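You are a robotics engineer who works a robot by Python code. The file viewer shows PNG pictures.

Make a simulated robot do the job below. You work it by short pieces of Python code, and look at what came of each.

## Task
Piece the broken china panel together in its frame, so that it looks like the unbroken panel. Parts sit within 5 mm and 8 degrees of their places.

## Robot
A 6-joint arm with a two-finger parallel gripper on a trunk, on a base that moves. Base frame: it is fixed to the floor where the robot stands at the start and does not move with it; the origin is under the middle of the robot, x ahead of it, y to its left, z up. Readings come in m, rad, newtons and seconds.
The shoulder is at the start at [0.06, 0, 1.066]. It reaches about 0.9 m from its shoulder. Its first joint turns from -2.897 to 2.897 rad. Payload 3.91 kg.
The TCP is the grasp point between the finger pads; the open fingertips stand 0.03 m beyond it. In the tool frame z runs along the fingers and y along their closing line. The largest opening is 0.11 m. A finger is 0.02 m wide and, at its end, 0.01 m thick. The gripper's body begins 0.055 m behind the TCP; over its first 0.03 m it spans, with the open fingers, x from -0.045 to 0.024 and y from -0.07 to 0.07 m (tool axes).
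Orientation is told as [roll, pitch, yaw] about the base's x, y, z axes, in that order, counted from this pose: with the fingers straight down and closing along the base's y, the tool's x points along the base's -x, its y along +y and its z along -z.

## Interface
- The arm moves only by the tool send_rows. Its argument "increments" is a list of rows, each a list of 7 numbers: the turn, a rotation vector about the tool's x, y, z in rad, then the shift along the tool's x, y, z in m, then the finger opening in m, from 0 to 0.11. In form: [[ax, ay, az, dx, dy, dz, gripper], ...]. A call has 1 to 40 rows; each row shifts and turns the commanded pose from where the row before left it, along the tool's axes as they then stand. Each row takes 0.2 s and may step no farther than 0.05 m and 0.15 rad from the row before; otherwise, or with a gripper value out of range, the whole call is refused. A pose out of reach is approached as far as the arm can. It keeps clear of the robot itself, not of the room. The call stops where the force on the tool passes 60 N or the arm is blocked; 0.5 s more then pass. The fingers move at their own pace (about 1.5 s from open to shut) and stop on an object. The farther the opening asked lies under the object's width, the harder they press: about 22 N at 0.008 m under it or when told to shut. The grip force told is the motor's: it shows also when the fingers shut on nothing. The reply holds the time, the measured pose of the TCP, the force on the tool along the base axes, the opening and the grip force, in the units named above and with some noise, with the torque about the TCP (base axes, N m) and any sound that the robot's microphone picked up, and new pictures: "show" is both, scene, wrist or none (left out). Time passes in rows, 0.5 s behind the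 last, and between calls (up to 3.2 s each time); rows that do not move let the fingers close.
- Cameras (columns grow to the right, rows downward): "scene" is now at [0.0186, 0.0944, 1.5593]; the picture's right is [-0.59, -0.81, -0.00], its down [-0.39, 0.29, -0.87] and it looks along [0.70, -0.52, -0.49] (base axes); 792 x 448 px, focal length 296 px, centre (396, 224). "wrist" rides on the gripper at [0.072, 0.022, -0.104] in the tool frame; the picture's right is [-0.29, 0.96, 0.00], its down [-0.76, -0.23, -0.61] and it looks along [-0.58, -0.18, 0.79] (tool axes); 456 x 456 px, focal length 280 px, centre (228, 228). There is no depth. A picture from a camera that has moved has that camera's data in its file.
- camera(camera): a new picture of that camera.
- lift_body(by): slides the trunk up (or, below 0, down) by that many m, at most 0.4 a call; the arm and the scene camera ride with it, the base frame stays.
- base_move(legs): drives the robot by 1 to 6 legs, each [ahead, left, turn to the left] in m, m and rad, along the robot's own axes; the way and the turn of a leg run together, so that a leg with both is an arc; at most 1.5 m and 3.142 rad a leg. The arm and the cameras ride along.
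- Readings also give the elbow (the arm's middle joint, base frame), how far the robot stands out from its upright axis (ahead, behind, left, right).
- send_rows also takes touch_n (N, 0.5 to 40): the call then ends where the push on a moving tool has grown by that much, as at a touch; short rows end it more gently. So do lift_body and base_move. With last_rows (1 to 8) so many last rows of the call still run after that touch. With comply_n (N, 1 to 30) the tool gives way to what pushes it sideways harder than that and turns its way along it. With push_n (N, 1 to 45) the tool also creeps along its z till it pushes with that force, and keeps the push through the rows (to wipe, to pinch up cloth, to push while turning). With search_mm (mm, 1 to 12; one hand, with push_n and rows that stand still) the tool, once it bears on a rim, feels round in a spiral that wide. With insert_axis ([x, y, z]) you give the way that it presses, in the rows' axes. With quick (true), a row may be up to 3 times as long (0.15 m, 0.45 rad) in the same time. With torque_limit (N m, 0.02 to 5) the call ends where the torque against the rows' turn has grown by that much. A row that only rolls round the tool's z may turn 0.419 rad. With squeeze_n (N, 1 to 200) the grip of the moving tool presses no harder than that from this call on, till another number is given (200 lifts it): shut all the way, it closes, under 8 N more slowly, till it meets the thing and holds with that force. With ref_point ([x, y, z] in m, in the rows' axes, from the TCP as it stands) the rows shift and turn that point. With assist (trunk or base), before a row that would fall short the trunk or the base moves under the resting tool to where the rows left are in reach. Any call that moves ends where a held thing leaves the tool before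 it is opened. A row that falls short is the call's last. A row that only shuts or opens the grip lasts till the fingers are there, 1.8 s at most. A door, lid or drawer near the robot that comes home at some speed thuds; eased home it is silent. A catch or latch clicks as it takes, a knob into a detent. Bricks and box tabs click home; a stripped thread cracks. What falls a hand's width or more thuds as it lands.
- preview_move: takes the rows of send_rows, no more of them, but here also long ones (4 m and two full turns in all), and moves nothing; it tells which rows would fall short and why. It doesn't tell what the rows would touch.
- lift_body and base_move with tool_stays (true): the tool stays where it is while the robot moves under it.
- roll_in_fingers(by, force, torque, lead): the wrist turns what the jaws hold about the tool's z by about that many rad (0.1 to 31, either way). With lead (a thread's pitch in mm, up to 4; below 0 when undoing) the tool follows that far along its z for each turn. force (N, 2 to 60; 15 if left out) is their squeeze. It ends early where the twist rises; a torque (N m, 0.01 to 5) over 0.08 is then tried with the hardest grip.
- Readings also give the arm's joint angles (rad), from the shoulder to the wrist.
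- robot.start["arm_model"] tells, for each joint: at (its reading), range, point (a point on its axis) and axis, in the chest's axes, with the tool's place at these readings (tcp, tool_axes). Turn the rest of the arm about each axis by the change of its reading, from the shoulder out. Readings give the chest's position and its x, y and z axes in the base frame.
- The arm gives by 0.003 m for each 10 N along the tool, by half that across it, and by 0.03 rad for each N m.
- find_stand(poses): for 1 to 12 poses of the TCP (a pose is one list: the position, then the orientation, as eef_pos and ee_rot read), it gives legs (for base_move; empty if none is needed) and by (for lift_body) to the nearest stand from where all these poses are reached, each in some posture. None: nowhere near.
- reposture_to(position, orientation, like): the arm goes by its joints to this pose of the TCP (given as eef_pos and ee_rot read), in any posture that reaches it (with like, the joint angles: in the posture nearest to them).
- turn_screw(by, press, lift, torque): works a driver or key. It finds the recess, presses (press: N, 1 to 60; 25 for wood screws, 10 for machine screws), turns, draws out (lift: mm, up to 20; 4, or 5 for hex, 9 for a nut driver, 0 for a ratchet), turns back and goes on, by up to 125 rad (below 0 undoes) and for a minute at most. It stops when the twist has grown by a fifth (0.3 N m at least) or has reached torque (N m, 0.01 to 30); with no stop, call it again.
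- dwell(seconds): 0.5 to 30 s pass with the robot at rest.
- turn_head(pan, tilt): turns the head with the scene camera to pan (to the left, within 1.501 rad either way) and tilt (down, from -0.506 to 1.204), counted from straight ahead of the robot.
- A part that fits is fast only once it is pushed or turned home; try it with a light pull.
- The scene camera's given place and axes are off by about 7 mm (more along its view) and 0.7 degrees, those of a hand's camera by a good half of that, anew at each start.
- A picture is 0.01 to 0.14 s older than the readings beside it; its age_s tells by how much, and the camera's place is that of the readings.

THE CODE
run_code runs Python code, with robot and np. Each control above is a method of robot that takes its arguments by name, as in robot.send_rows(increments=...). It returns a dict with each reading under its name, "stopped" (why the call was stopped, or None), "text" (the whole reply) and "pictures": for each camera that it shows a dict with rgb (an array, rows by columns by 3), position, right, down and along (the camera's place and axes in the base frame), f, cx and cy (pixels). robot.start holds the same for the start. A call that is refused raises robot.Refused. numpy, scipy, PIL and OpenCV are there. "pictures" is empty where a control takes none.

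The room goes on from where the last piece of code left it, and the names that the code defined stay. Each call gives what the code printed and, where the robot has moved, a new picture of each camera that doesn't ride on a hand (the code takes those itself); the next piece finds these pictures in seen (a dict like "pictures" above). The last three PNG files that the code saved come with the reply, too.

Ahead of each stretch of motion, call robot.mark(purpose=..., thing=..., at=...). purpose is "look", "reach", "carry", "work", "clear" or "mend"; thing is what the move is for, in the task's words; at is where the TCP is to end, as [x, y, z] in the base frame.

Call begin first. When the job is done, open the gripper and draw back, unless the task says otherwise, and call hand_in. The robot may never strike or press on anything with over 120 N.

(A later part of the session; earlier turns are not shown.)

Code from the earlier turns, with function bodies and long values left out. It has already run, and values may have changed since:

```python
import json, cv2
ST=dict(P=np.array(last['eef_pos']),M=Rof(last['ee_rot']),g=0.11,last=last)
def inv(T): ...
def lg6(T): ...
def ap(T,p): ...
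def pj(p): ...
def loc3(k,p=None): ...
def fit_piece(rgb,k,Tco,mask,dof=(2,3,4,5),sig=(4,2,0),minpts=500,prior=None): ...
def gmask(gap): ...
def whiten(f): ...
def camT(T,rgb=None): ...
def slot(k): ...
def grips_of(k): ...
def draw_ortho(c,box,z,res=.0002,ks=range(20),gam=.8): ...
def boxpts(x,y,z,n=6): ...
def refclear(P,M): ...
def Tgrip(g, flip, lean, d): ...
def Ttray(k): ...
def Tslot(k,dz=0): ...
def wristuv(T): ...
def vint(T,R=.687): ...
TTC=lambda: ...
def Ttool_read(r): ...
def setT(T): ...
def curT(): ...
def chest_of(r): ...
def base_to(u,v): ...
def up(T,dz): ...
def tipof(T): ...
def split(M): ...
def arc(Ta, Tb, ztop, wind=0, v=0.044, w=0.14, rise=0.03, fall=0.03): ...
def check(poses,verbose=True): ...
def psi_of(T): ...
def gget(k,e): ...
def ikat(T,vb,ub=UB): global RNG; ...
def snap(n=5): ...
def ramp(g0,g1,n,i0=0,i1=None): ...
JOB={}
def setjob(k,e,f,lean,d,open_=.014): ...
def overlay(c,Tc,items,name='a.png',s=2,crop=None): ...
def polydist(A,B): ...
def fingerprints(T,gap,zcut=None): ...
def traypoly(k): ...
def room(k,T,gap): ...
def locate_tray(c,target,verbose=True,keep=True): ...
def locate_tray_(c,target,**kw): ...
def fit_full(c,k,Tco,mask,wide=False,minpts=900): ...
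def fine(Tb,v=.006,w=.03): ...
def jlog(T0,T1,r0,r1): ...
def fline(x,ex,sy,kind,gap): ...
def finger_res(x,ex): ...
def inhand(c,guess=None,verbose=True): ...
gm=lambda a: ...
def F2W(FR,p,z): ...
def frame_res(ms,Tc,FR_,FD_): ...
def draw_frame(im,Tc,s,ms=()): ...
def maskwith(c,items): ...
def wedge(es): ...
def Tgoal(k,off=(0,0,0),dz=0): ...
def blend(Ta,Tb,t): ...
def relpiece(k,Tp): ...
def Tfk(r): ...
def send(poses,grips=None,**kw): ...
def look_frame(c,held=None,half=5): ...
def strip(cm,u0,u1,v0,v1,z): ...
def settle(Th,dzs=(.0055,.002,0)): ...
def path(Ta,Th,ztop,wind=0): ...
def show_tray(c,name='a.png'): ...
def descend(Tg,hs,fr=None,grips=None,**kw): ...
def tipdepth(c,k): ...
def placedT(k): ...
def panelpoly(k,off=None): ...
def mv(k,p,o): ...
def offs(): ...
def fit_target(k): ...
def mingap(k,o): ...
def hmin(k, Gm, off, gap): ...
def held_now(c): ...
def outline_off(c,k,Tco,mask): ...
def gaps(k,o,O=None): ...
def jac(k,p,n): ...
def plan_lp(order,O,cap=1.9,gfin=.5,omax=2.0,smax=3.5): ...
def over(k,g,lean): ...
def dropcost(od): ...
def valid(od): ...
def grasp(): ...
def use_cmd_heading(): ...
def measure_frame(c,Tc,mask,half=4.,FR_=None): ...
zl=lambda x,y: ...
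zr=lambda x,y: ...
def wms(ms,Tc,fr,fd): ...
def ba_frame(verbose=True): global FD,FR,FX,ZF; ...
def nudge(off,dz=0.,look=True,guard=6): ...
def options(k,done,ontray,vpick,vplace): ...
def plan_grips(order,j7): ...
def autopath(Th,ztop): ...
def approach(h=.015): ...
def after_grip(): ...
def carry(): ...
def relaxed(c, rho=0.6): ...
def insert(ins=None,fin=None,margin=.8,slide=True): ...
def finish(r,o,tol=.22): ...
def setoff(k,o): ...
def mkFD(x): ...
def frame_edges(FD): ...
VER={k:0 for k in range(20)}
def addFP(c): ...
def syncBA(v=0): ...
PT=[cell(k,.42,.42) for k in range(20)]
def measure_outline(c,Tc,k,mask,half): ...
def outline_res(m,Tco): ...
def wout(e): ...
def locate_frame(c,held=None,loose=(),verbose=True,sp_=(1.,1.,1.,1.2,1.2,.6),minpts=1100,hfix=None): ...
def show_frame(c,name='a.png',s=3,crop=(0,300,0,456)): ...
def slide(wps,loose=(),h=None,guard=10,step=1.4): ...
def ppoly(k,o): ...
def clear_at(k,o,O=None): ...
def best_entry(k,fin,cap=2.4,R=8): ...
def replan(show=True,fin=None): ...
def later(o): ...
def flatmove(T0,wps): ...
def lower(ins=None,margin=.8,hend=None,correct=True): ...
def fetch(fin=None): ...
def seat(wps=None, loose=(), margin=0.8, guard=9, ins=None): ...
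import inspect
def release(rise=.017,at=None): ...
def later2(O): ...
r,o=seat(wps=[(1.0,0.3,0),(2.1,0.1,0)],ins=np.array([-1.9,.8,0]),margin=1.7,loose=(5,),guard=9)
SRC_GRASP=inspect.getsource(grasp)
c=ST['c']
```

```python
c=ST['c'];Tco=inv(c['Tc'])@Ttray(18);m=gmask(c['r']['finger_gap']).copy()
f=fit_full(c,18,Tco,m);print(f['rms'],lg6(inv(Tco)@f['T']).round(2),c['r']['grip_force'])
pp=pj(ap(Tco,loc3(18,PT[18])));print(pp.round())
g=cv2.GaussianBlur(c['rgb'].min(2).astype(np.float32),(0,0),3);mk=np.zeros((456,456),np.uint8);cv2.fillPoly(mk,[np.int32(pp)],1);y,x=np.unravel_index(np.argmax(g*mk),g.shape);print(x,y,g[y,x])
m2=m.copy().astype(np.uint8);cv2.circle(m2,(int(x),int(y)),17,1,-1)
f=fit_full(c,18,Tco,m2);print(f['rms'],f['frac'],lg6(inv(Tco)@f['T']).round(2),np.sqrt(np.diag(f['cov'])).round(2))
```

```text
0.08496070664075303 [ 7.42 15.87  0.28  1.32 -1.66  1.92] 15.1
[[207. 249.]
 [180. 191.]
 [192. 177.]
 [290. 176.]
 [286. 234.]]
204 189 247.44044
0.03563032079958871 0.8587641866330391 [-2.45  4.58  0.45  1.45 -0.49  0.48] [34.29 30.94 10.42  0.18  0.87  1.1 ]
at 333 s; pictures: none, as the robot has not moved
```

```python
_gm=gmask
def gmask(gap):
    m_=_gm(gap).copy().astype(np.uint8);cv2.circle(m_,(204,189),17,1,-1);return m_
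try:
    ok=after_grip();JOB['cg']=ST['c'];show_tray(ST['c']);held_now(ST['c'])
finally: gmask=_gm
if ok:
    carry();c=ST['c'];T=inv(TTC())@inv(JOB['Gm']);m=gmask(c['r']['finger_gap']-.002)
    fa=fit_piece(JOB['cg']['rgb'],18,T,m2,dof=(0,1,2,3,4,5),sig=(2,0));fb=fit_piece(c['rgb'],18,T,m,dof=(0,1,2,3,4,5),sig=(2,0));print('6dof slip',lg6(inv(fa['T'])@fb['T']).round(1),lg6(inv(T)@fb['T']).round(1),np.sqrt(np.diag(fb['cov'])).round(1))
```

```text
gripped: moved [-0.6  1.4 -0.6] rms 0.036 tips [4.77 4.68 4.83 4.74] vs plan [ 1.7  3.3  0.5  0.3  0.4 -0.1] width 56.0 gap 56.4 force 15.1
rows 22 ikerr 0.0000 j4min 0.80 j6 0.87..1.22 j7 0.28..1.34 refclear 0.153 wristz 1.11
  [22 rows 5.5s] dq [-1062.   220.  -541.    -6.   322. -1055.] ej [-0.8 -5.4 -1.   3.2  9.3 -2. ] tip err rad/tan/z [-0.7  1.2  3.6] gap 0.0564 F [0.0, -0.1, -2.2] None
  seen 0(1.0,6e:0.0,0.0) 1(0.4,3e:0.1,0.1) 2(0.4,1e:-0.1,-0.0) 4(0.0,1e:0.2,-0.0) 5(0.8,3e:0.2,0.1) 6(0.3,2e:0.1,-0.1) 8(1.0,5e:0.1,0.0) 10(0.6,3e:0.0,0.1) 11(0.4,2e:-0.0,0.0) 13(0.4,2e:0.1,-0.0) 14(1.0,2e:-0.0,-0.1) 16(0.6,2e:0.1,0.1) 19(0.8,2e:0.1,0.1) | cam corr [ 0.6  0.5 -0.4 -0.8  0.5  0.4] edges [(0, 'otop', 33, -0.1), (3, 'otop', 38, -0.1)] cost 24.8
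  HELD x,y,deg,h [-0.93  1.08 -0.13 18.03] sd [0.07 0.12 0.04 0.11]
  slip [0.93 0.   0.01]
  plan: down at [0.1  0.32 0.  ] room 1.42 home [ 0.19  0.33 -0.  ] {-1: 1.51, 14: 1.89, 8: 1.38, 6: 1.39, 16: 1.79} later (-2.65, [(12, 1.5)])
6dof slip [-8.3 -9.8 -1.7  0.1  0.3 -0.2] [-9.6 -4.2  0.3  0.   0.   0.1] [21.8 15.2  6.3  0.1  0.4  0.6]
at 338 s; pictures: scene, a.png, b.png
```

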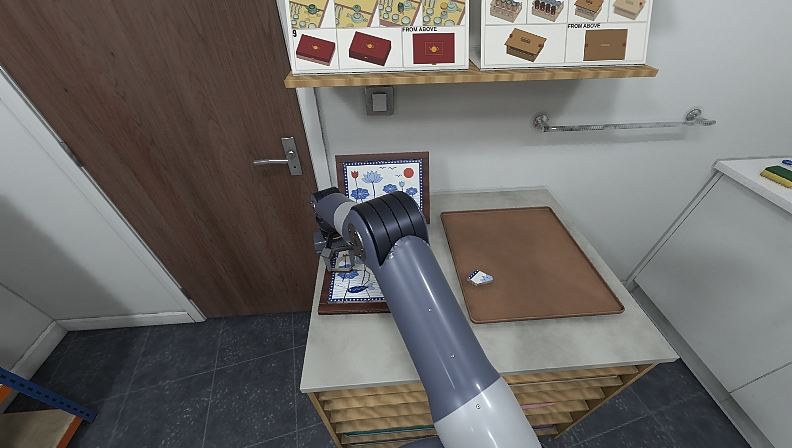

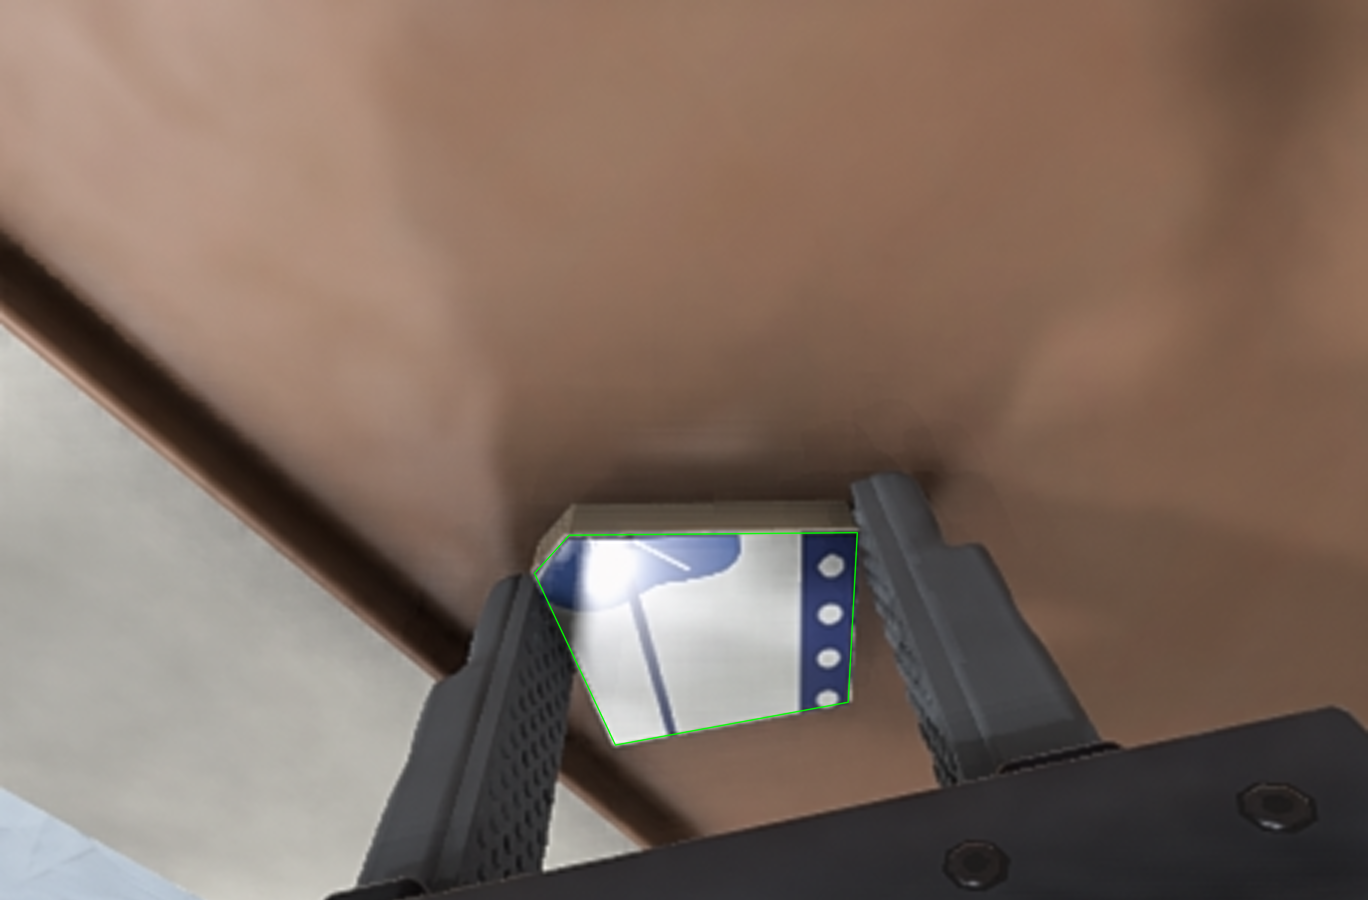

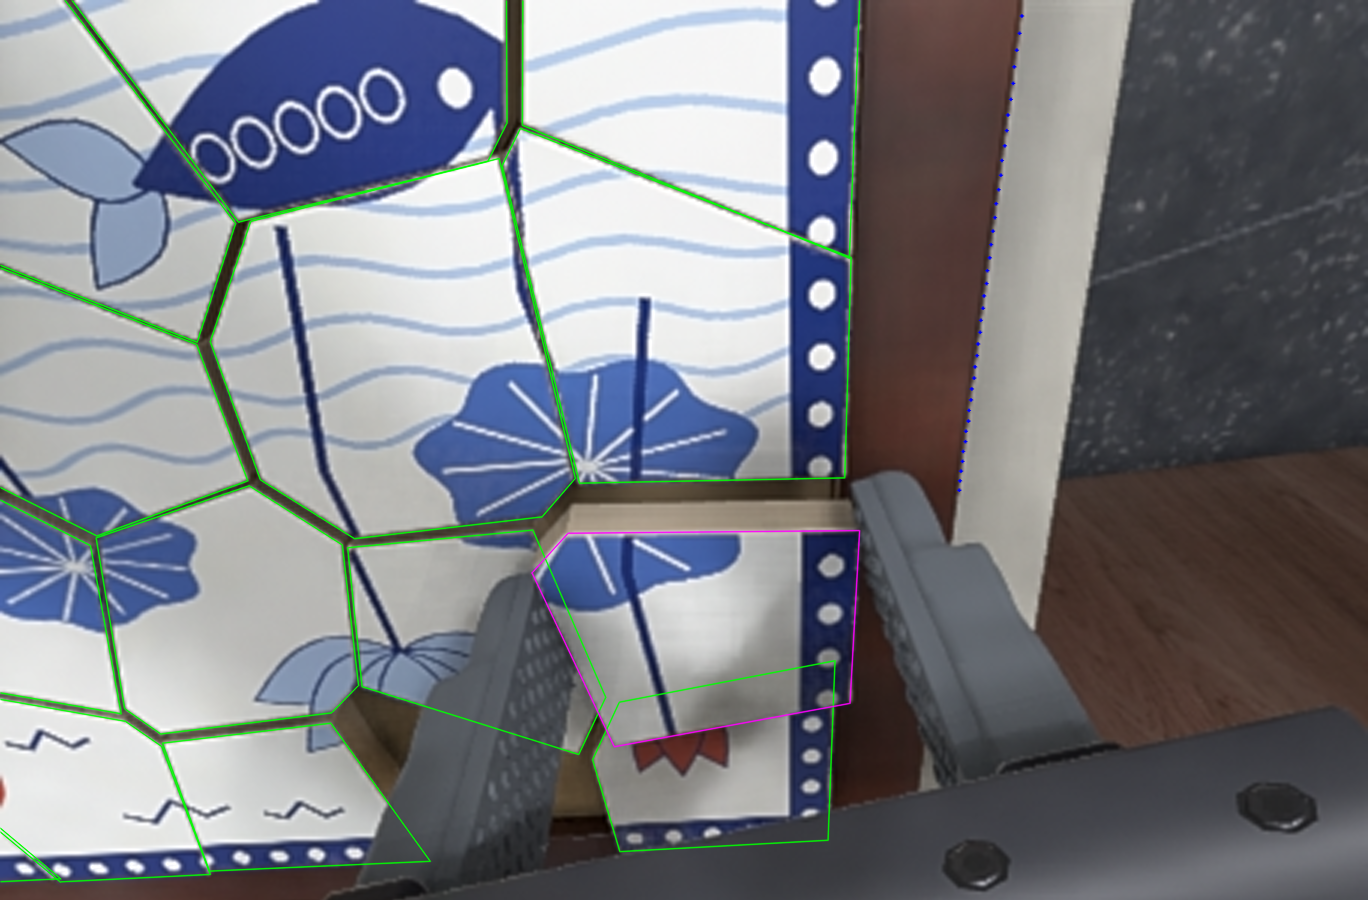

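```python
r,o=lower(ins=[0.1,0.3,0],hend=13.2)
g=clear_at(18,o[:3])
if not r['stopped'] and min(g.values())>.7:
    r,o=lower(correct=False,margin=1.3)
```

```text
[5 rows 1.2s] dq [  3.  13.   1.  -3. -17.   2.] ej [-1.8 -4.3 -2.6  3.2 10.  -4.2] tip err rad/tan/z [-0.4  1.8  3.5] gap 0.0564 F [0.3, -0.1, -1.1] None
  seen 0(1.0,6e:0.1,0.0) 1(0.3,3e:0.1,0.1) 2(0.4,1e:-0.0,0.0) 5(0.7,3e:0.2,0.1) 6(0.3,3e:0.1,-0.0) 8(1.0,5e:0.1,0.0) 10(0.6,3e:0.1,0.0) 11(0.4,2e:-0.0,0.0) 13(0.3,2e:0.1,0.1) 14(1.0,2e:-0.0,-0.0) 16(0.5,2e:0.0,-0.0) 19(0.8,2e:0.1,0.0) | cam corr [ 0.4  0.1 -0.3 -0.1  0.4  0.3] edges [(0, 'otop', 22, -0.1), (3, 'otop', 38, -0.1)] cost 14.6
  HELD x,y,deg,h [-0.05  0.12 -0.12 13.11] sd [0.07 0.12 0.04 0.11]
  NOW [-0.05  0.12 -0.12 13.11] wanted [0.1 0.3 0. ] 13.2 gaps {-1: 1.23, 14: 2.14, 8: 1.76, 6: 1.61, 16: 1.61} slip [0.8 0.  0. ]
  [7 rows 1.9s] dq [  2.  15.   3.  -3. -22.   4.] ej [-1.8 -7.3 -0.5  3.2  9.7 -4.2] tip err rad/tan/z [-0.5  1.8  4.7] gap 0.0564 F [0.5, 0.8, -1.0] None
  seen 0(1.0,6e:0.1,-0.0) 1(0.3,3e:0.1,0.0) 2(0.4,1e:0.0,0.0) 5(0.7,3e:0.1,-0.1) 6(0.0,3e:0.1,-0.0) 8(1.0,5e:0.1,0.0) 10(0.5,3e:0.1,0.0) 11(0.4,2e:-0.0,0.0) 13(0.0,2e:0.1,0.1) 14(1.0,1e:0.0,-0.0) 16(0.5,2e:-0.0,0.0) 19(0.8,2e:0.1,-0.1) | cam corr [ 0.3 -0.2 -0.4 -1.2  0.6  0.5] edges [(3, 'otop', 36, -0.1)] cost 13.5
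  HELD x,y,deg,h [-0.27  0.67 -0.13  6.15] sd [0.07 0.12 0.04 0.11]
  NOW [-0.27  0.67 -0.13  6.15] wanted [-0.05  0.12 -0.12] 6.1 gaps {-1: 1.01, 14: 1.58, 8: 1.55, 6: 1.96, 16: 2.1} slip [0.8 0.  0. ]
at 341 s; pictures: scene, a.png
```

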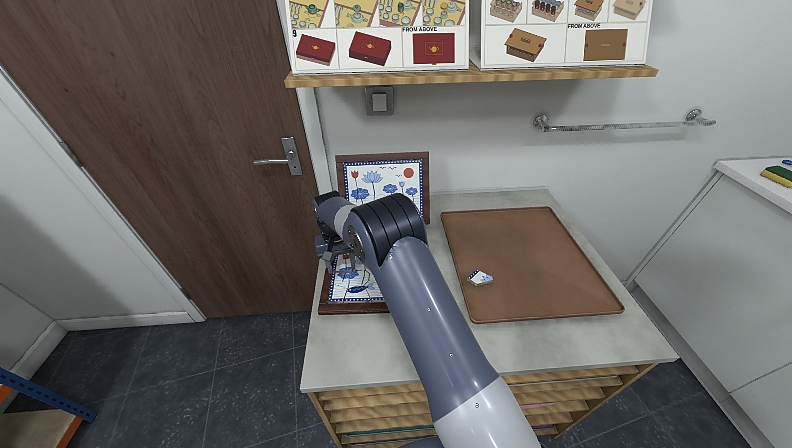

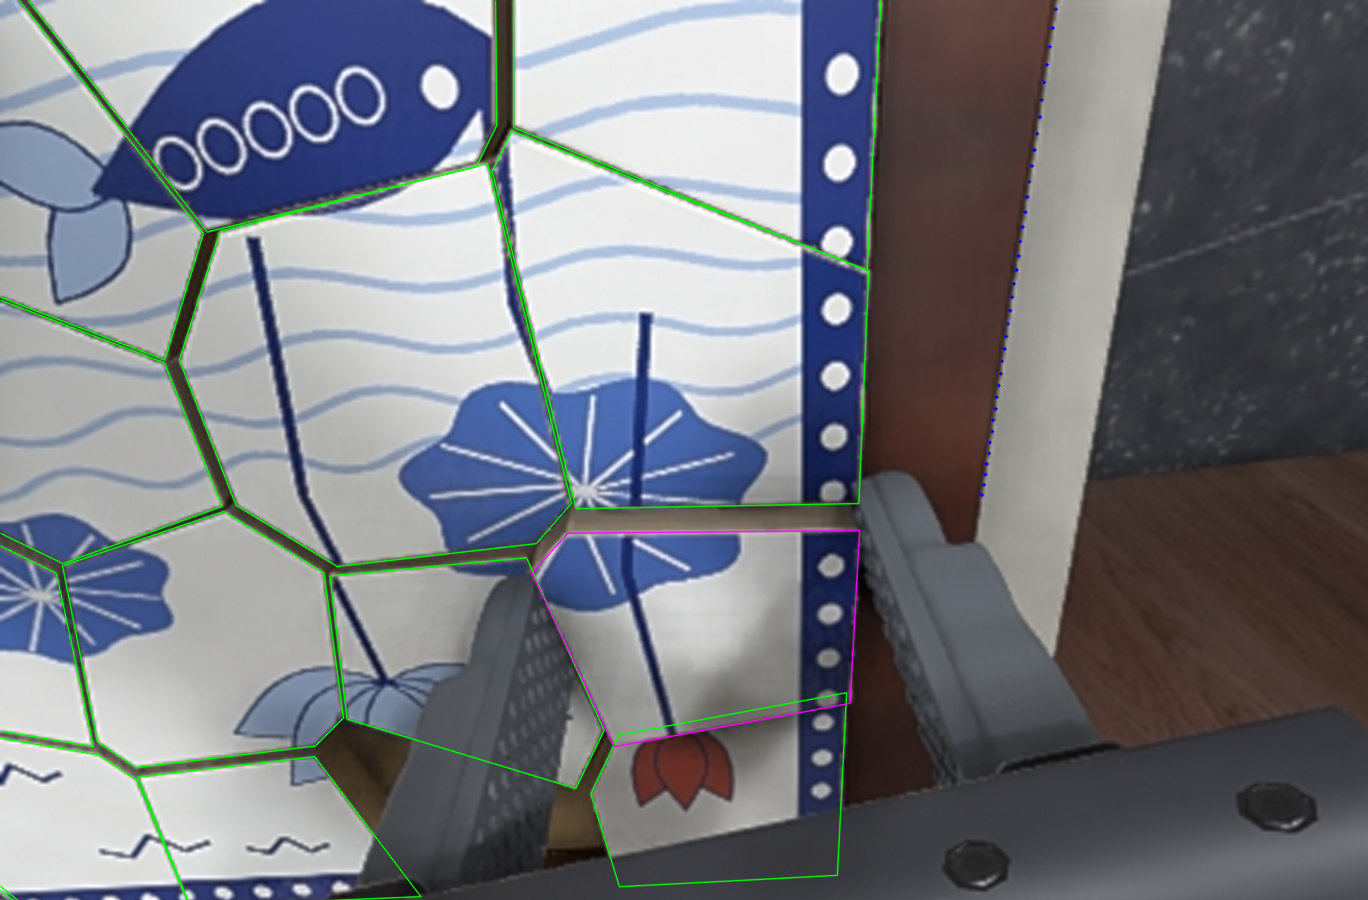

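```python
release();addFP(ST['c']);print(later2(offs()));print({k:v.round(2).tolist() for k,v in offs().items()})
```

```text
[4 rows 1.4s] dq [  2. -19.  -2.  -3.  19.   4.] ej [-2.8 -2.3 -7.5  3.2 13.8 -2.2] tip err rad/tan/z [0.1 2.4 3.7] gap 0.0632 F [0.1, 0.4, 0.5] None
  placed 18 frac 1.00 rms 0.024 edges 3 off [-0.    1.34 -1.  ] change [  0.2   0.7 -15.2] free tilt/z [-10.9  -4.7   0.4]
  seen 0(1.0,6e:0.1,0.0) 1(0.4,3e:0.0,0.1) 2(0.4,1e:0.0,0.1) 4(0.0,1e:0.1,-0.0) 5(0.8,4e:0.0,0.1) 6(0.4,4e:0.4,-0.1) 8(1.0,5e:0.1,0.0) 10(0.7,3e:0.0,0.1) 11(0.4,2e:0.0,0.1) 13(0.5,2e:0.1,-0.1) 14(1.0,2e:-0.1,-0.1) 16(0.9,3e:0.1,0.0) 19(0.7,2e:0.1,0.0) | cam corr [ 0.2  0.1 -0.5 -0.3  0.5  0.6] edges [(0, 'otop', 40, -0.1), (3, 'otop', 41, -0.1)] cost 20.1
PLACED 18 [-0.    1.34 -1.  ] moved in the drop [ 0.27  0.67 -0.87] gaps {6: 1.9, 8: 1.1, 14: 1.2, -1: 1.0, 16: 2.6}
(-2.51, [(12, [2.2, 0.3], 1.4)])
{7: [1.02, 1.57, 0.07], 3: [1.66, 1.27, 0.05], 2: [1.1, 1.48, 0.06], 11: [-0.25, 1.02, -0.08], 17: [1.32, 1.57, -0.14], 15: [0.9, 1.64, -0.04], 1: [1.23, 1.44, -0.53], 4: [0.62, 0.48, 0.42], 14: [-0.77, 1.51, -0.91], 5: [2.36, -0.99, 0.29], 9: [2.01, 2.64, -0.29], 8: [-0.95, 2.39, -0.49], 13: [2.15, 0.27, -0.02], 10: [0.72, 1.7, -0.51], 0: [1.17, 1.88, 0.4], 6: [1.59, 0.84, 0.85], 16: [-0.71, -0.54, -0.15], 19: [2.73, -0.14, 0.76], 18: [-0.0, 1.34, -1.0]}
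at 343 s; pictures: scene, a.png
```

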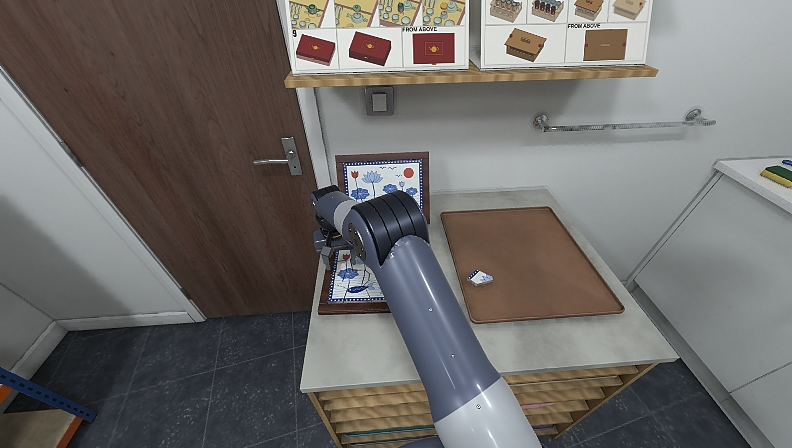

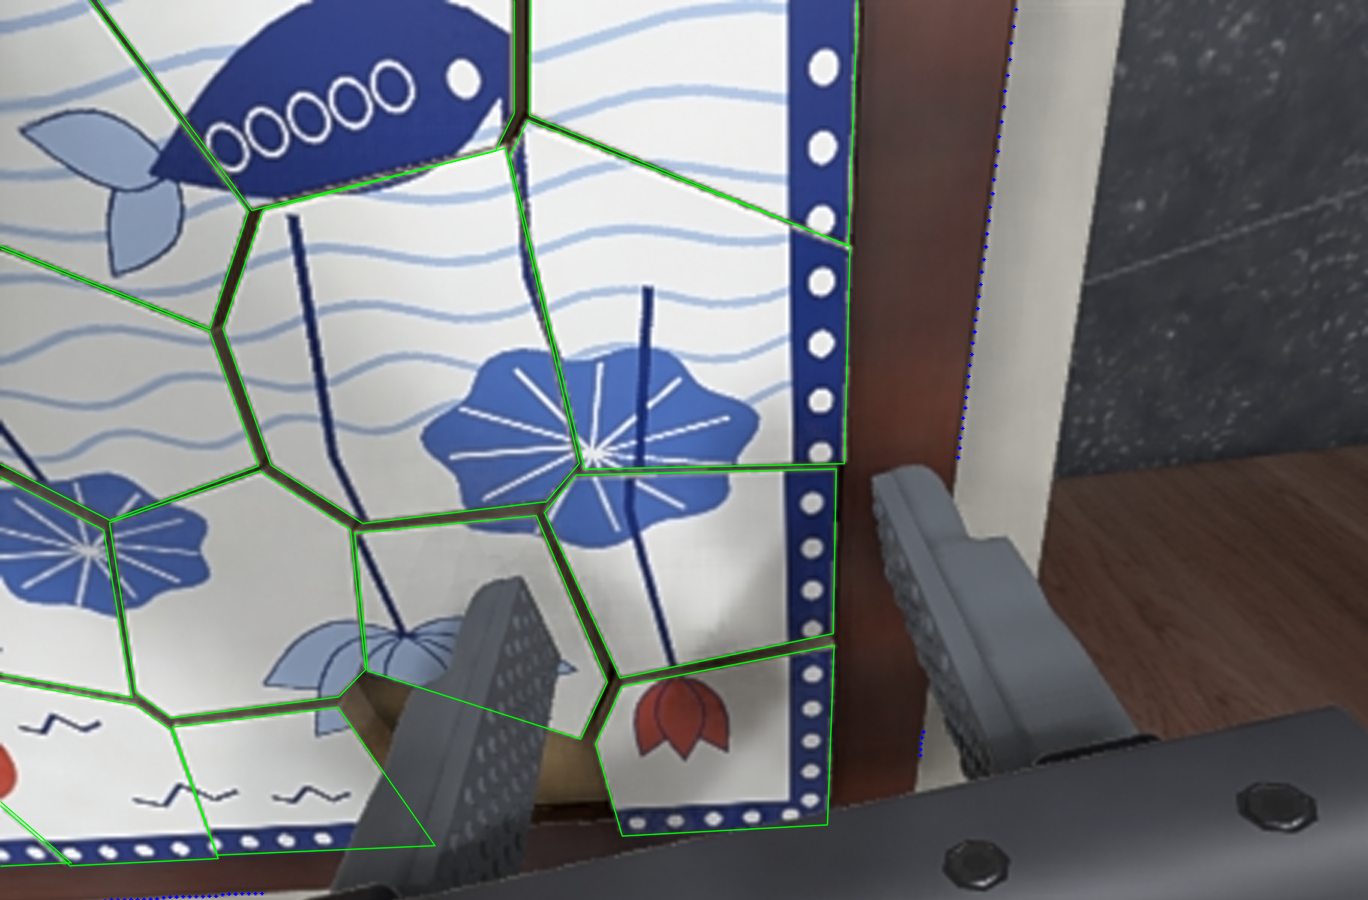

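```python
SQ=12
fetch(fin=(1.5,0.3,0))
```

```text
PIECE 12 {'e': 1.0, 'f': -1.0, 'lean': -0.0, 'd': 0.0049, 'ja': -1.17, 'jb': 0.15, 'room': 22.0}
rows 15 ikerr 0.0000 j4min 0.81 j6 0.91..1.22 j7 -1.17..0.28 refclear 0.161 wristz 1.11
  [15 rows 4.2s] dq [  717.  -224.   517.     1.  -299. -1457.] ej [-4.6 -7.9  1.3 -2.9 10.1  5.8] tip err rad/tan/z [-1.3  1.8  3.8] gap 0.0592 F [-0.5, -0.6, -0.4] None
  target moved [ 0.7 -1.4 -0.4] rms 0.029 tool vs wanted [-4.3  1.7  0.1  1.2 -0.8  0.7] room [(99.0, -1, 'rim', 22.7), (99.0, -1, 'rim', 65.0)]
  [8 rows 2.6s] dq [  2.  42.   5.   3. -55.  -3.] ej [-5.7 -3.3 -2.8 -2.9  9.2  5.1] tip err rad/tan/z [-0.1  2.4  2.3] gap 0.0478 F [-0.8, -0.9, 1.0] None
  gripped: moved [-0.4 -1.5 -4.4] rms 0.033 tips [6.18 6.16 6.17 6.15] vs plan [ 0.3 -0.7  3.1  0.4  0.2  1.3] width 47.9 gap 47.8 force 10.8
rows 16 ikerr 0.0000 j4min 0.59 j6 0.89..1.32 j7 -1.17..0.16 refclear 0.099 wristz 1.11
  [16 rows 4.1s] dq [-588.  305. -717.   -1.  412. 1325.] ej [-1.9 -5.3  0.2  4.5  8.7 -1.8] tip err rad/tan/z [-1.   2.2  3.4] gap 0.0478 F [-0.2, -0.2, -0.8] None
  placed 19 frac 0.74 rms 0.025 edges 2 off [ 2.8  -0.12  0.67] change [ 0.1  0.  -2.3] free tilt/z [ 47.6 -12.5   3.7]
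  seen 0(1.0,6e:-0.0,0.0) 4(0.0,1e:0.2,-0.0) 5(1.0,4e:0.0,0.0) 6(1.0,4e:0.2,0.0) 8(0.0,2e:-0.0,0.2) 10(0.0,1e:0.0,0.1) 13(0.8,4e:0.1,-0.1) 14(0.0,1e:-0.0,0.1) 16(0.6,2e:-0.1,0.0) 18(1.0,3e:-0.1,0.0) | cam corr [ 0.3 -0.4  0.1 -0.2  0.2  0.3] edges [(0, 'otop', 84, -0.1), (3, 'otop', 51, -0.0)] cost 17.6
  HELD x,y,deg,h [ 0.63  2.69 -0.08 17.53] sd [0.1  0.1  0.04 0.1 ]
  slip [-3.98 -0.01 -0.03]
  plan: down at [ 1.99 -0.04  0.  ] room 1.28 home [1.5 0.3 0. ] {-1: 1.62, 0: 1.8, 6: 0.77, 16: 3.02, 19: 1.95} later (0, [])
at 353 s; pictures: scene, a.png, b.png
```

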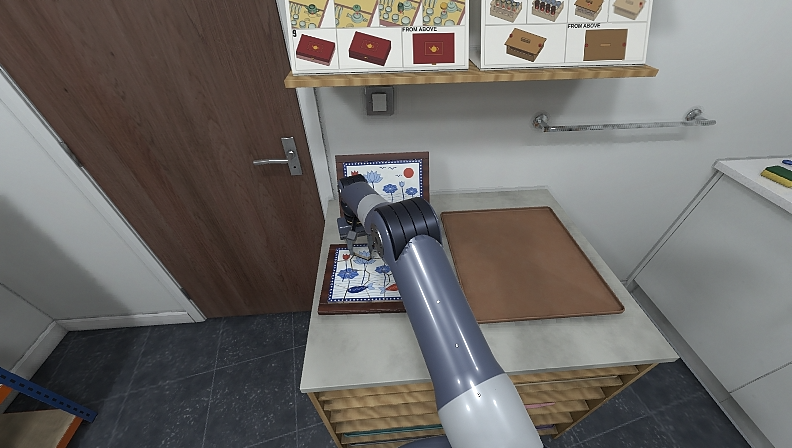

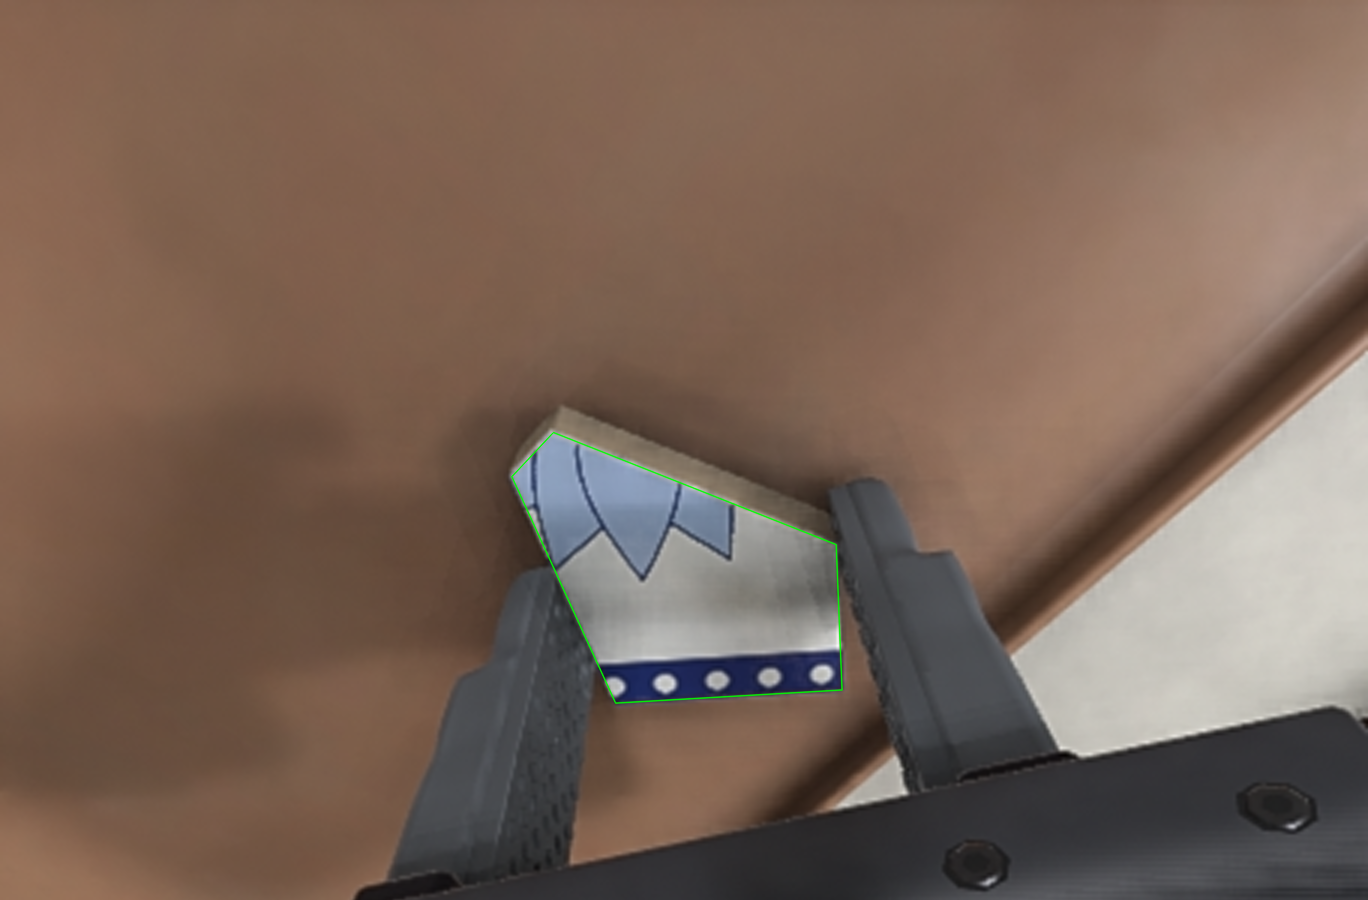

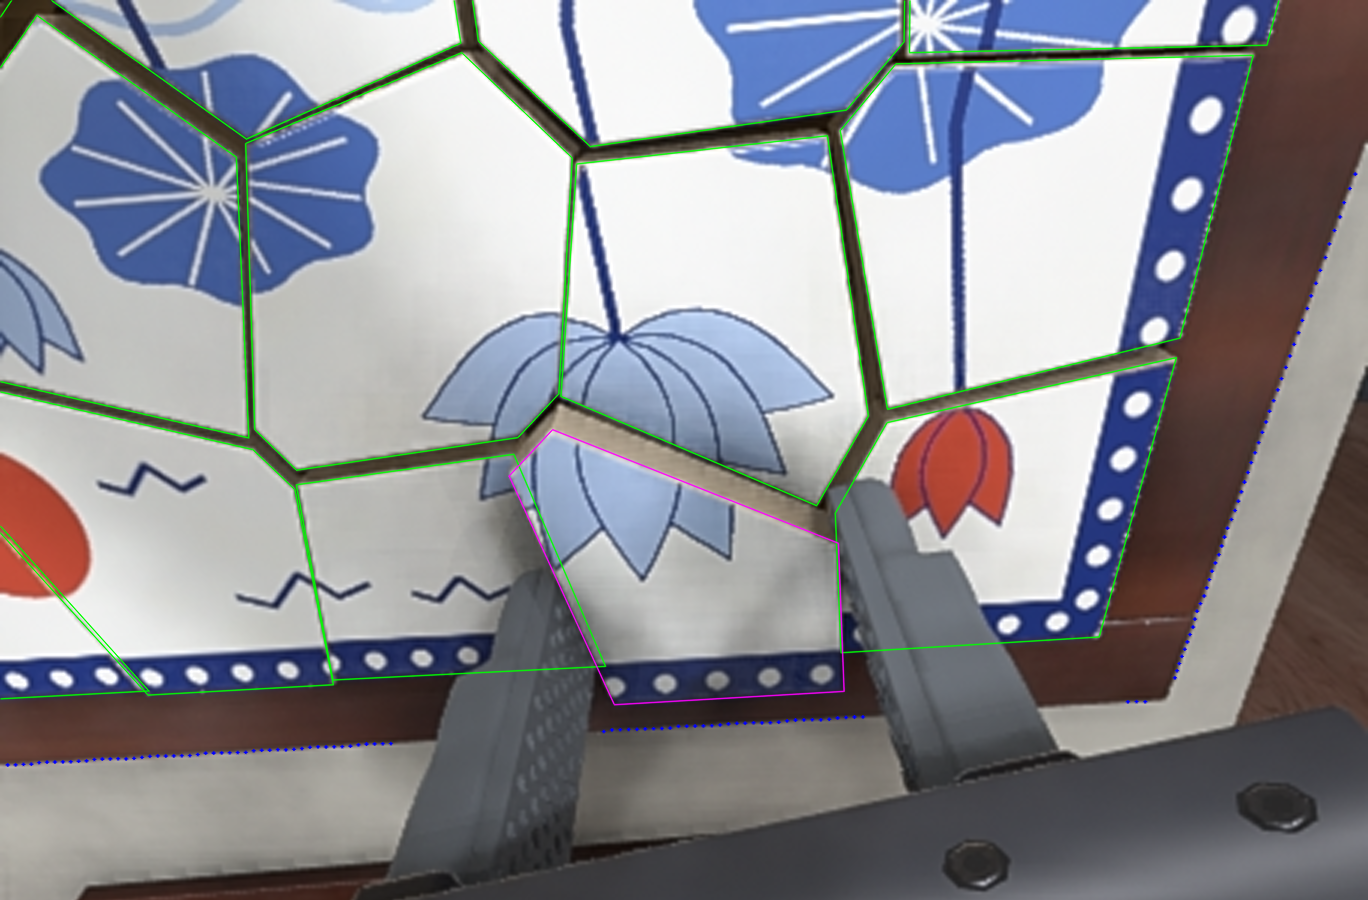

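```python
print(clear_at(12,[1.1,-1.3,0]))
r,o=lower(ins=[1.1,-1.3,0],hend=13.2)
g=clear_at(12,o[:3]);g.pop(-1,None)
if not r['stopped'] and min(g.values())>1.0:
    r,o=seat(wps=[(1.3,0.6,0)],ins=o[:3].copy(),margin=1.3,loose=(6,),guard=6)
```

```text
{-1: 0.02, 0: 3.28, 6: 2.01, 16: 2.75, 19: 1.99}
  [5 rows 1.4s] dq [  5.  25. -26.  -4.  -2.   0.] ej [-2.8 -3.5 -3.6  4.4 10.8 -0.3] tip err rad/tan/z [-0.5  2.9  3.5] gap 0.0478 F [-0.5, 0.0, -0.4] None
  seen 0(1.0,6e:-0.0,0.1) 4(0.0,1e:0.2,-0.0) 5(0.9,4e:0.1,0.1) 6(1.0,4e:0.0,0.0) 8(0.0,2e:-0.0,0.1) 10(0.0,1e:0.0,0.1) 13(0.7,2e:0.0,0.1) 14(0.0,1e:-0.0,0.0) 16(0.6,2e:-0.0,-0.0) 18(1.0,3e:-0.1,-0.0) 19(0.8,2e:0.0,0.1) | cam corr [ 0.5  0.4 -0.4  0.1  0.5  0.1] edges [(0, 'otop', 82, -0.1), (3, 'otop', 47, -0.0)] cost 15.5
  HELD x,y,deg,h [-0.01 -1.07 -0.03 12.94] sd [0.1  0.1  0.04 0.1 ]
  NOW [-0.01 -1.07 -0.03 12.94] wanted [ 1.1 -1.3  0. ] 13.2 gaps {-1: 0.24, 0: 3.85, 6: 1.26, 16: 1.65, 19: 3.14} slip [-4. -0. -0.]
  down at [-0.01 -1.07 -0.03] {-1: 0.24, 0: 3.85, 6: 1.26, 16: 1.65, 19: 3.14}
  [7 rows 1.5s] dq [  4.   4.  20.  -4. -28.  -0.] ej [-3.8 -2.  -4.   3.4  7.6 -2.9] tip err rad/tan/z [0.1 3.2 2.6] gap 0.0478 F [3.5, -0.6, 2.5] None
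  placed 6 frac 1.00 rms 0.038 edges 4 off [1.77 0.86 1.04] change [0.  0.  1.8] free tilt/z [-30.   64.9  -0.7]
  seen 0(1.0,6e:0.0,-0.0) 4(0.0,1e:0.2,-0.0) 5(0.9,4e:0.0,0.0) 8(0.0,2e:0.0,0.0) 10(0.0,1e:0.0,0.0) 13(0.6,2e:0.0,-0.0) 14(0.0,1e:-0.0,0.1) 16(0.6,1e:0.0,0.1) 18(1.0,3e:-0.0,0.0) 19(0.7,2e:0.1,0.3) | cam corr [ 0.5 -0.1  0.3 -0.1  0.2  0.5] edges [(0, 'otop', 76, -0.1), (3, 'otop', 42, -0.0)] cost 17.1
  HELD x,y,deg,h [ 0.88 -0.5  -0.18  7.7 ] sd [0.1  0.1  0.04 0.1 ]
  NOW [ 0.88 -0.5  -0.18  7.7 ] wanted [1.3 0.6 0. ] 7.5 gaps {-1: 0.77, 0: 2.83, 6: 1.05, 16: 2.43, 19: 2.39} slip [-4.3 -0.  -0. ]
at 356 s; pictures: scene, a.png
```

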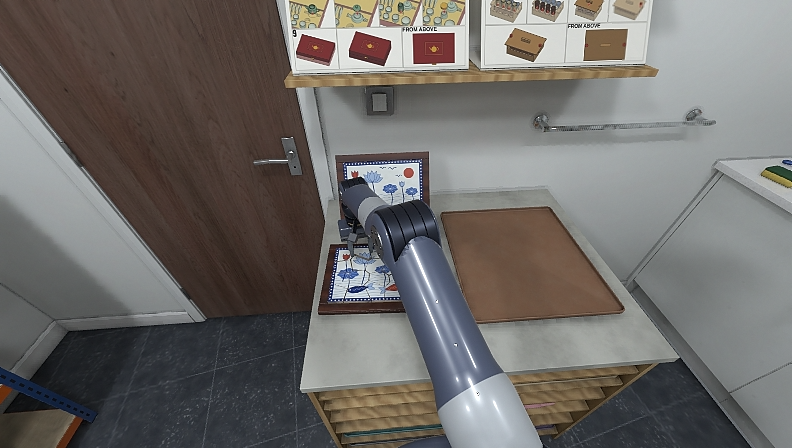

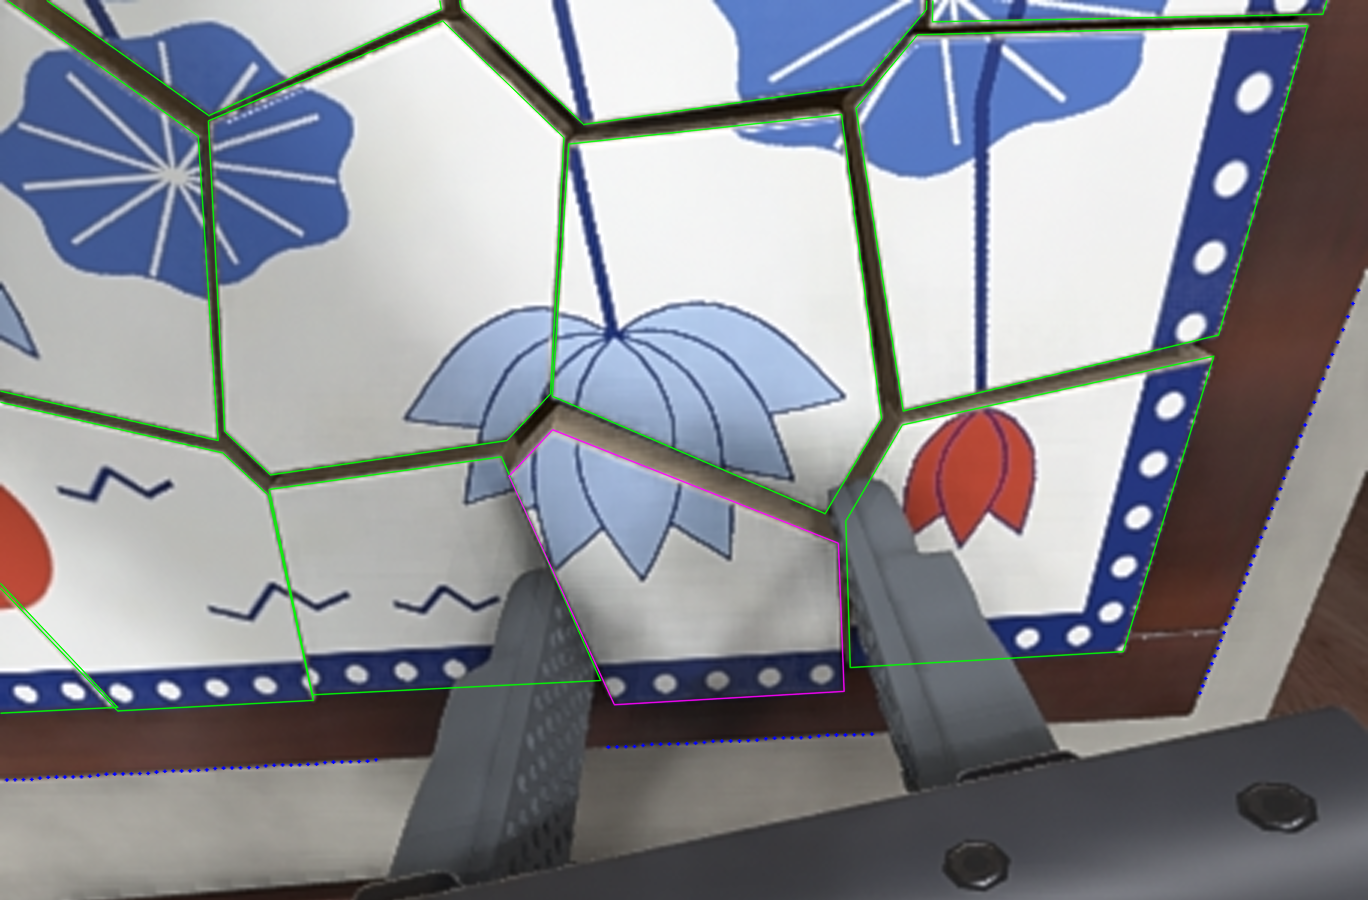

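```python
r,o=slide([(1.3,0.4,-.1)],h=8.3,loose=(6,),guard=9,step=1.0)
```

```text
[4 rows 1.0s] dq [  4.  -2.  11.  -3. -11.   4.] ej [-1.9 -3.6 -1.4  4.4  7.6 -4.2] tip err rad/tan/z [-0.5  2.2  2.8] gap 0.0478 F [0.7, 0.4, 0.7] None
  placed 6 frac 0.99 rms 0.039 edges 3 off [1.92 1.14 1.04] change [0.1 0.3 0.1] free tilt/z [-38.   61.2  -0.7]
  seen 0(1.0,6e:0.0,0.0) 4(0.0,1e:0.3,-0.1) 5(0.9,4e:0.1,0.1) 8(0.0,2e:-0.0,0.0) 10(0.0,1e:0.0,0.0) 13(0.7,3e:0.0,0.0) 14(0.0,1e:0.0,-0.0) 16(0.6,1e:0.1,0.0) 18(1.0,3e:0.0,-0.0) 19(0.7,2e:0.1,0.4) | cam corr [ 0.4 -0.1 -0.4 -0.1  0.3  0.5] edges [(0, 'otop', 76, -0.1), (3, 'otop', 40, -0.1)] cost 18.1
  HELD x,y,deg,h [ 2.32  1.27 -0.09  7.73] sd [0.1  0.1  0.04 0.1 ]
  NOW [ 2.32  1.27 -0.09  7.73] wanted (1.3, 0.4, -0.1) gaps {-1: 2.5, 19: 1.6, 0: 0.7, 6: 0.4, 16: 3.8} slip [-4.1 -0.  -0. ]
at 357 s; pictures: scene, a.png
```

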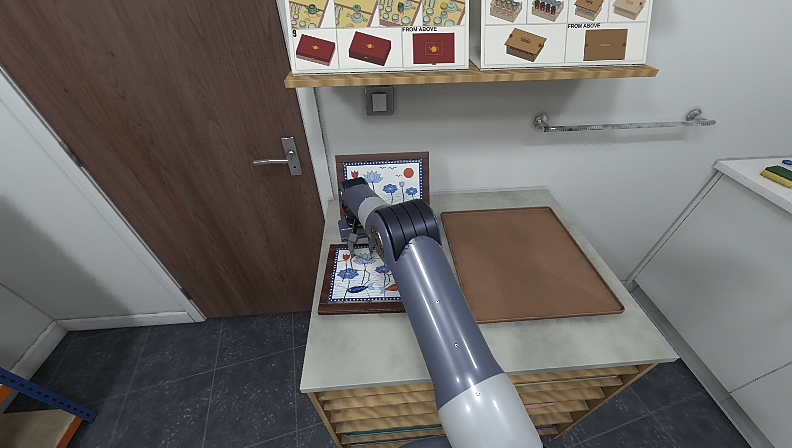

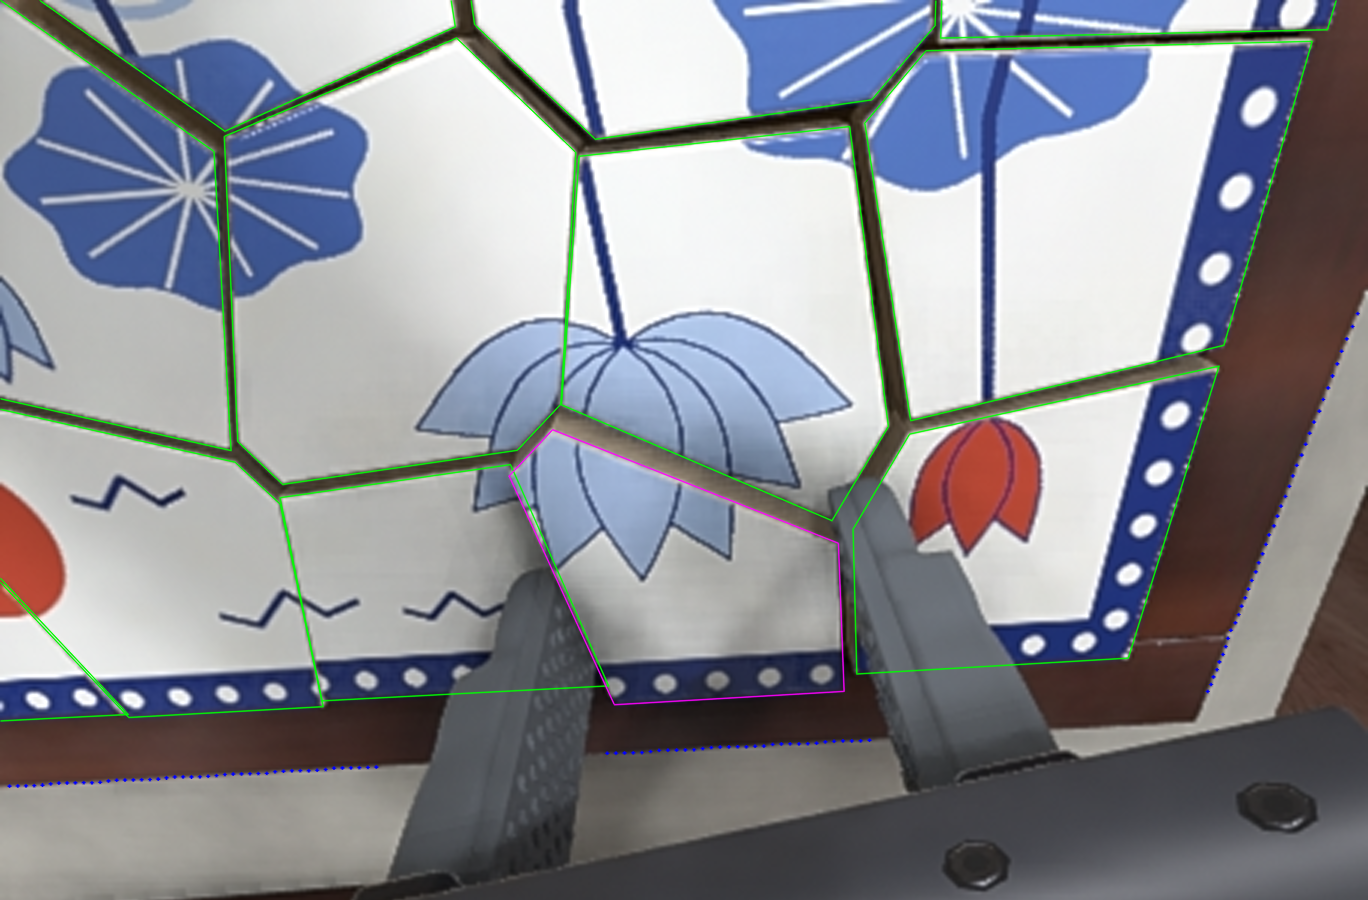

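```python
release(at=np.array([1.6,0.7,-.1,8.2]));addFP(ST['c'])
for k,v in sorted(offs().items()): print(k,v.round(2),round(float(np.hypot(*v[:2])),1))
```

```text
[6 rows 1.8s] dq [  1. -18.  -9.  -4.  24.   5.] ej [-1.1 -3.5 -0.4  3.4 11.6 -1.9] tip err rad/tan/z [-1.9  1.5  2.5] gap 0.0548 F [0.3, 0.1, -0.5] None
  placed 4 frac 0.40 rms 0.031 edges 1 off [2.05 0.51 0.43] change [ 0.8  0.2 -1.9] free tilt/z [-0.   0.4 -0.2]
  placed 12 frac 1.00 rms 0.027 edges 3 off [ 1.93  1.08 -0.2 ] change [ 0.3  0.4 -1.8] free tilt/z [16.6 -2.3  0.9]
  seen 0(1.0,6e:0.0,0.0) 5(1.0,4e:0.0,0.0) 6(1.0,5e:-0.0,0.1) 8(0.0,2e:0.0,0.0) 10(0.0,1e:0.0,0.0) 13(0.9,4e:-0.0,-0.0) 14(0.0,1e:0.0,-0.0) 16(0.6,3e:-0.3,0.1) 18(1.0,3e:0.0,0.0) 19(0.8,3e:0.1,-0.0) | cam corr [ 0.4  0.2  0.1 -0.4  0.3  0.5] edges [(0, 'otop', 85, -0.1), (3, 'otop', 55, -0.0)] cost 18.0
PLACED 12 [ 1.93  1.08 -0.2 ] moved in the drop [ 0.33  0.38 -0.1 ] gaps {-1: 2.3, 19: 2.0, 0: 1.1, 6: 0.5, 16: 3.6}
0 [1.19 1.96 0.39] 2.3
1 [ 1.23  1.44 -0.53] 1.9
2 [1.1  1.48 0.06] 1.8
3 [1.66 1.27 0.05] 2.1
4 [2.05 0.51 0.43] 2.1
5 [ 2.52 -0.78  0.16] 2.6
6 [1.91 1.18 1.  ] 2.2
7 [1.02 1.57 0.07] 1.9
8 [-0.95  2.64 -0.45] 2.8
9 [ 2.01  2.64 -0.29] 3.3
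10 [ 0.77  1.88 -0.6 ] 2.0
11 [-0.25  1.02 -0.08] 1.1
12 [ 1.93  1.08 -0.2 ] 2.2
13 [2.31 0.26 0.  ] 2.3
14 [-0.78  1.68 -0.98] 1.9
15 [ 0.9   1.64 -0.04] 1.9
16 [-0.91 -0.39  0.03] 1.0
17 [ 1.32  1.57 -0.14] 2.0
18 [-0.1   1.41 -1.13] 1.4
19 [3.07 0.41 0.31] 3.1
at 359 s; pictures: scene, a.png
```

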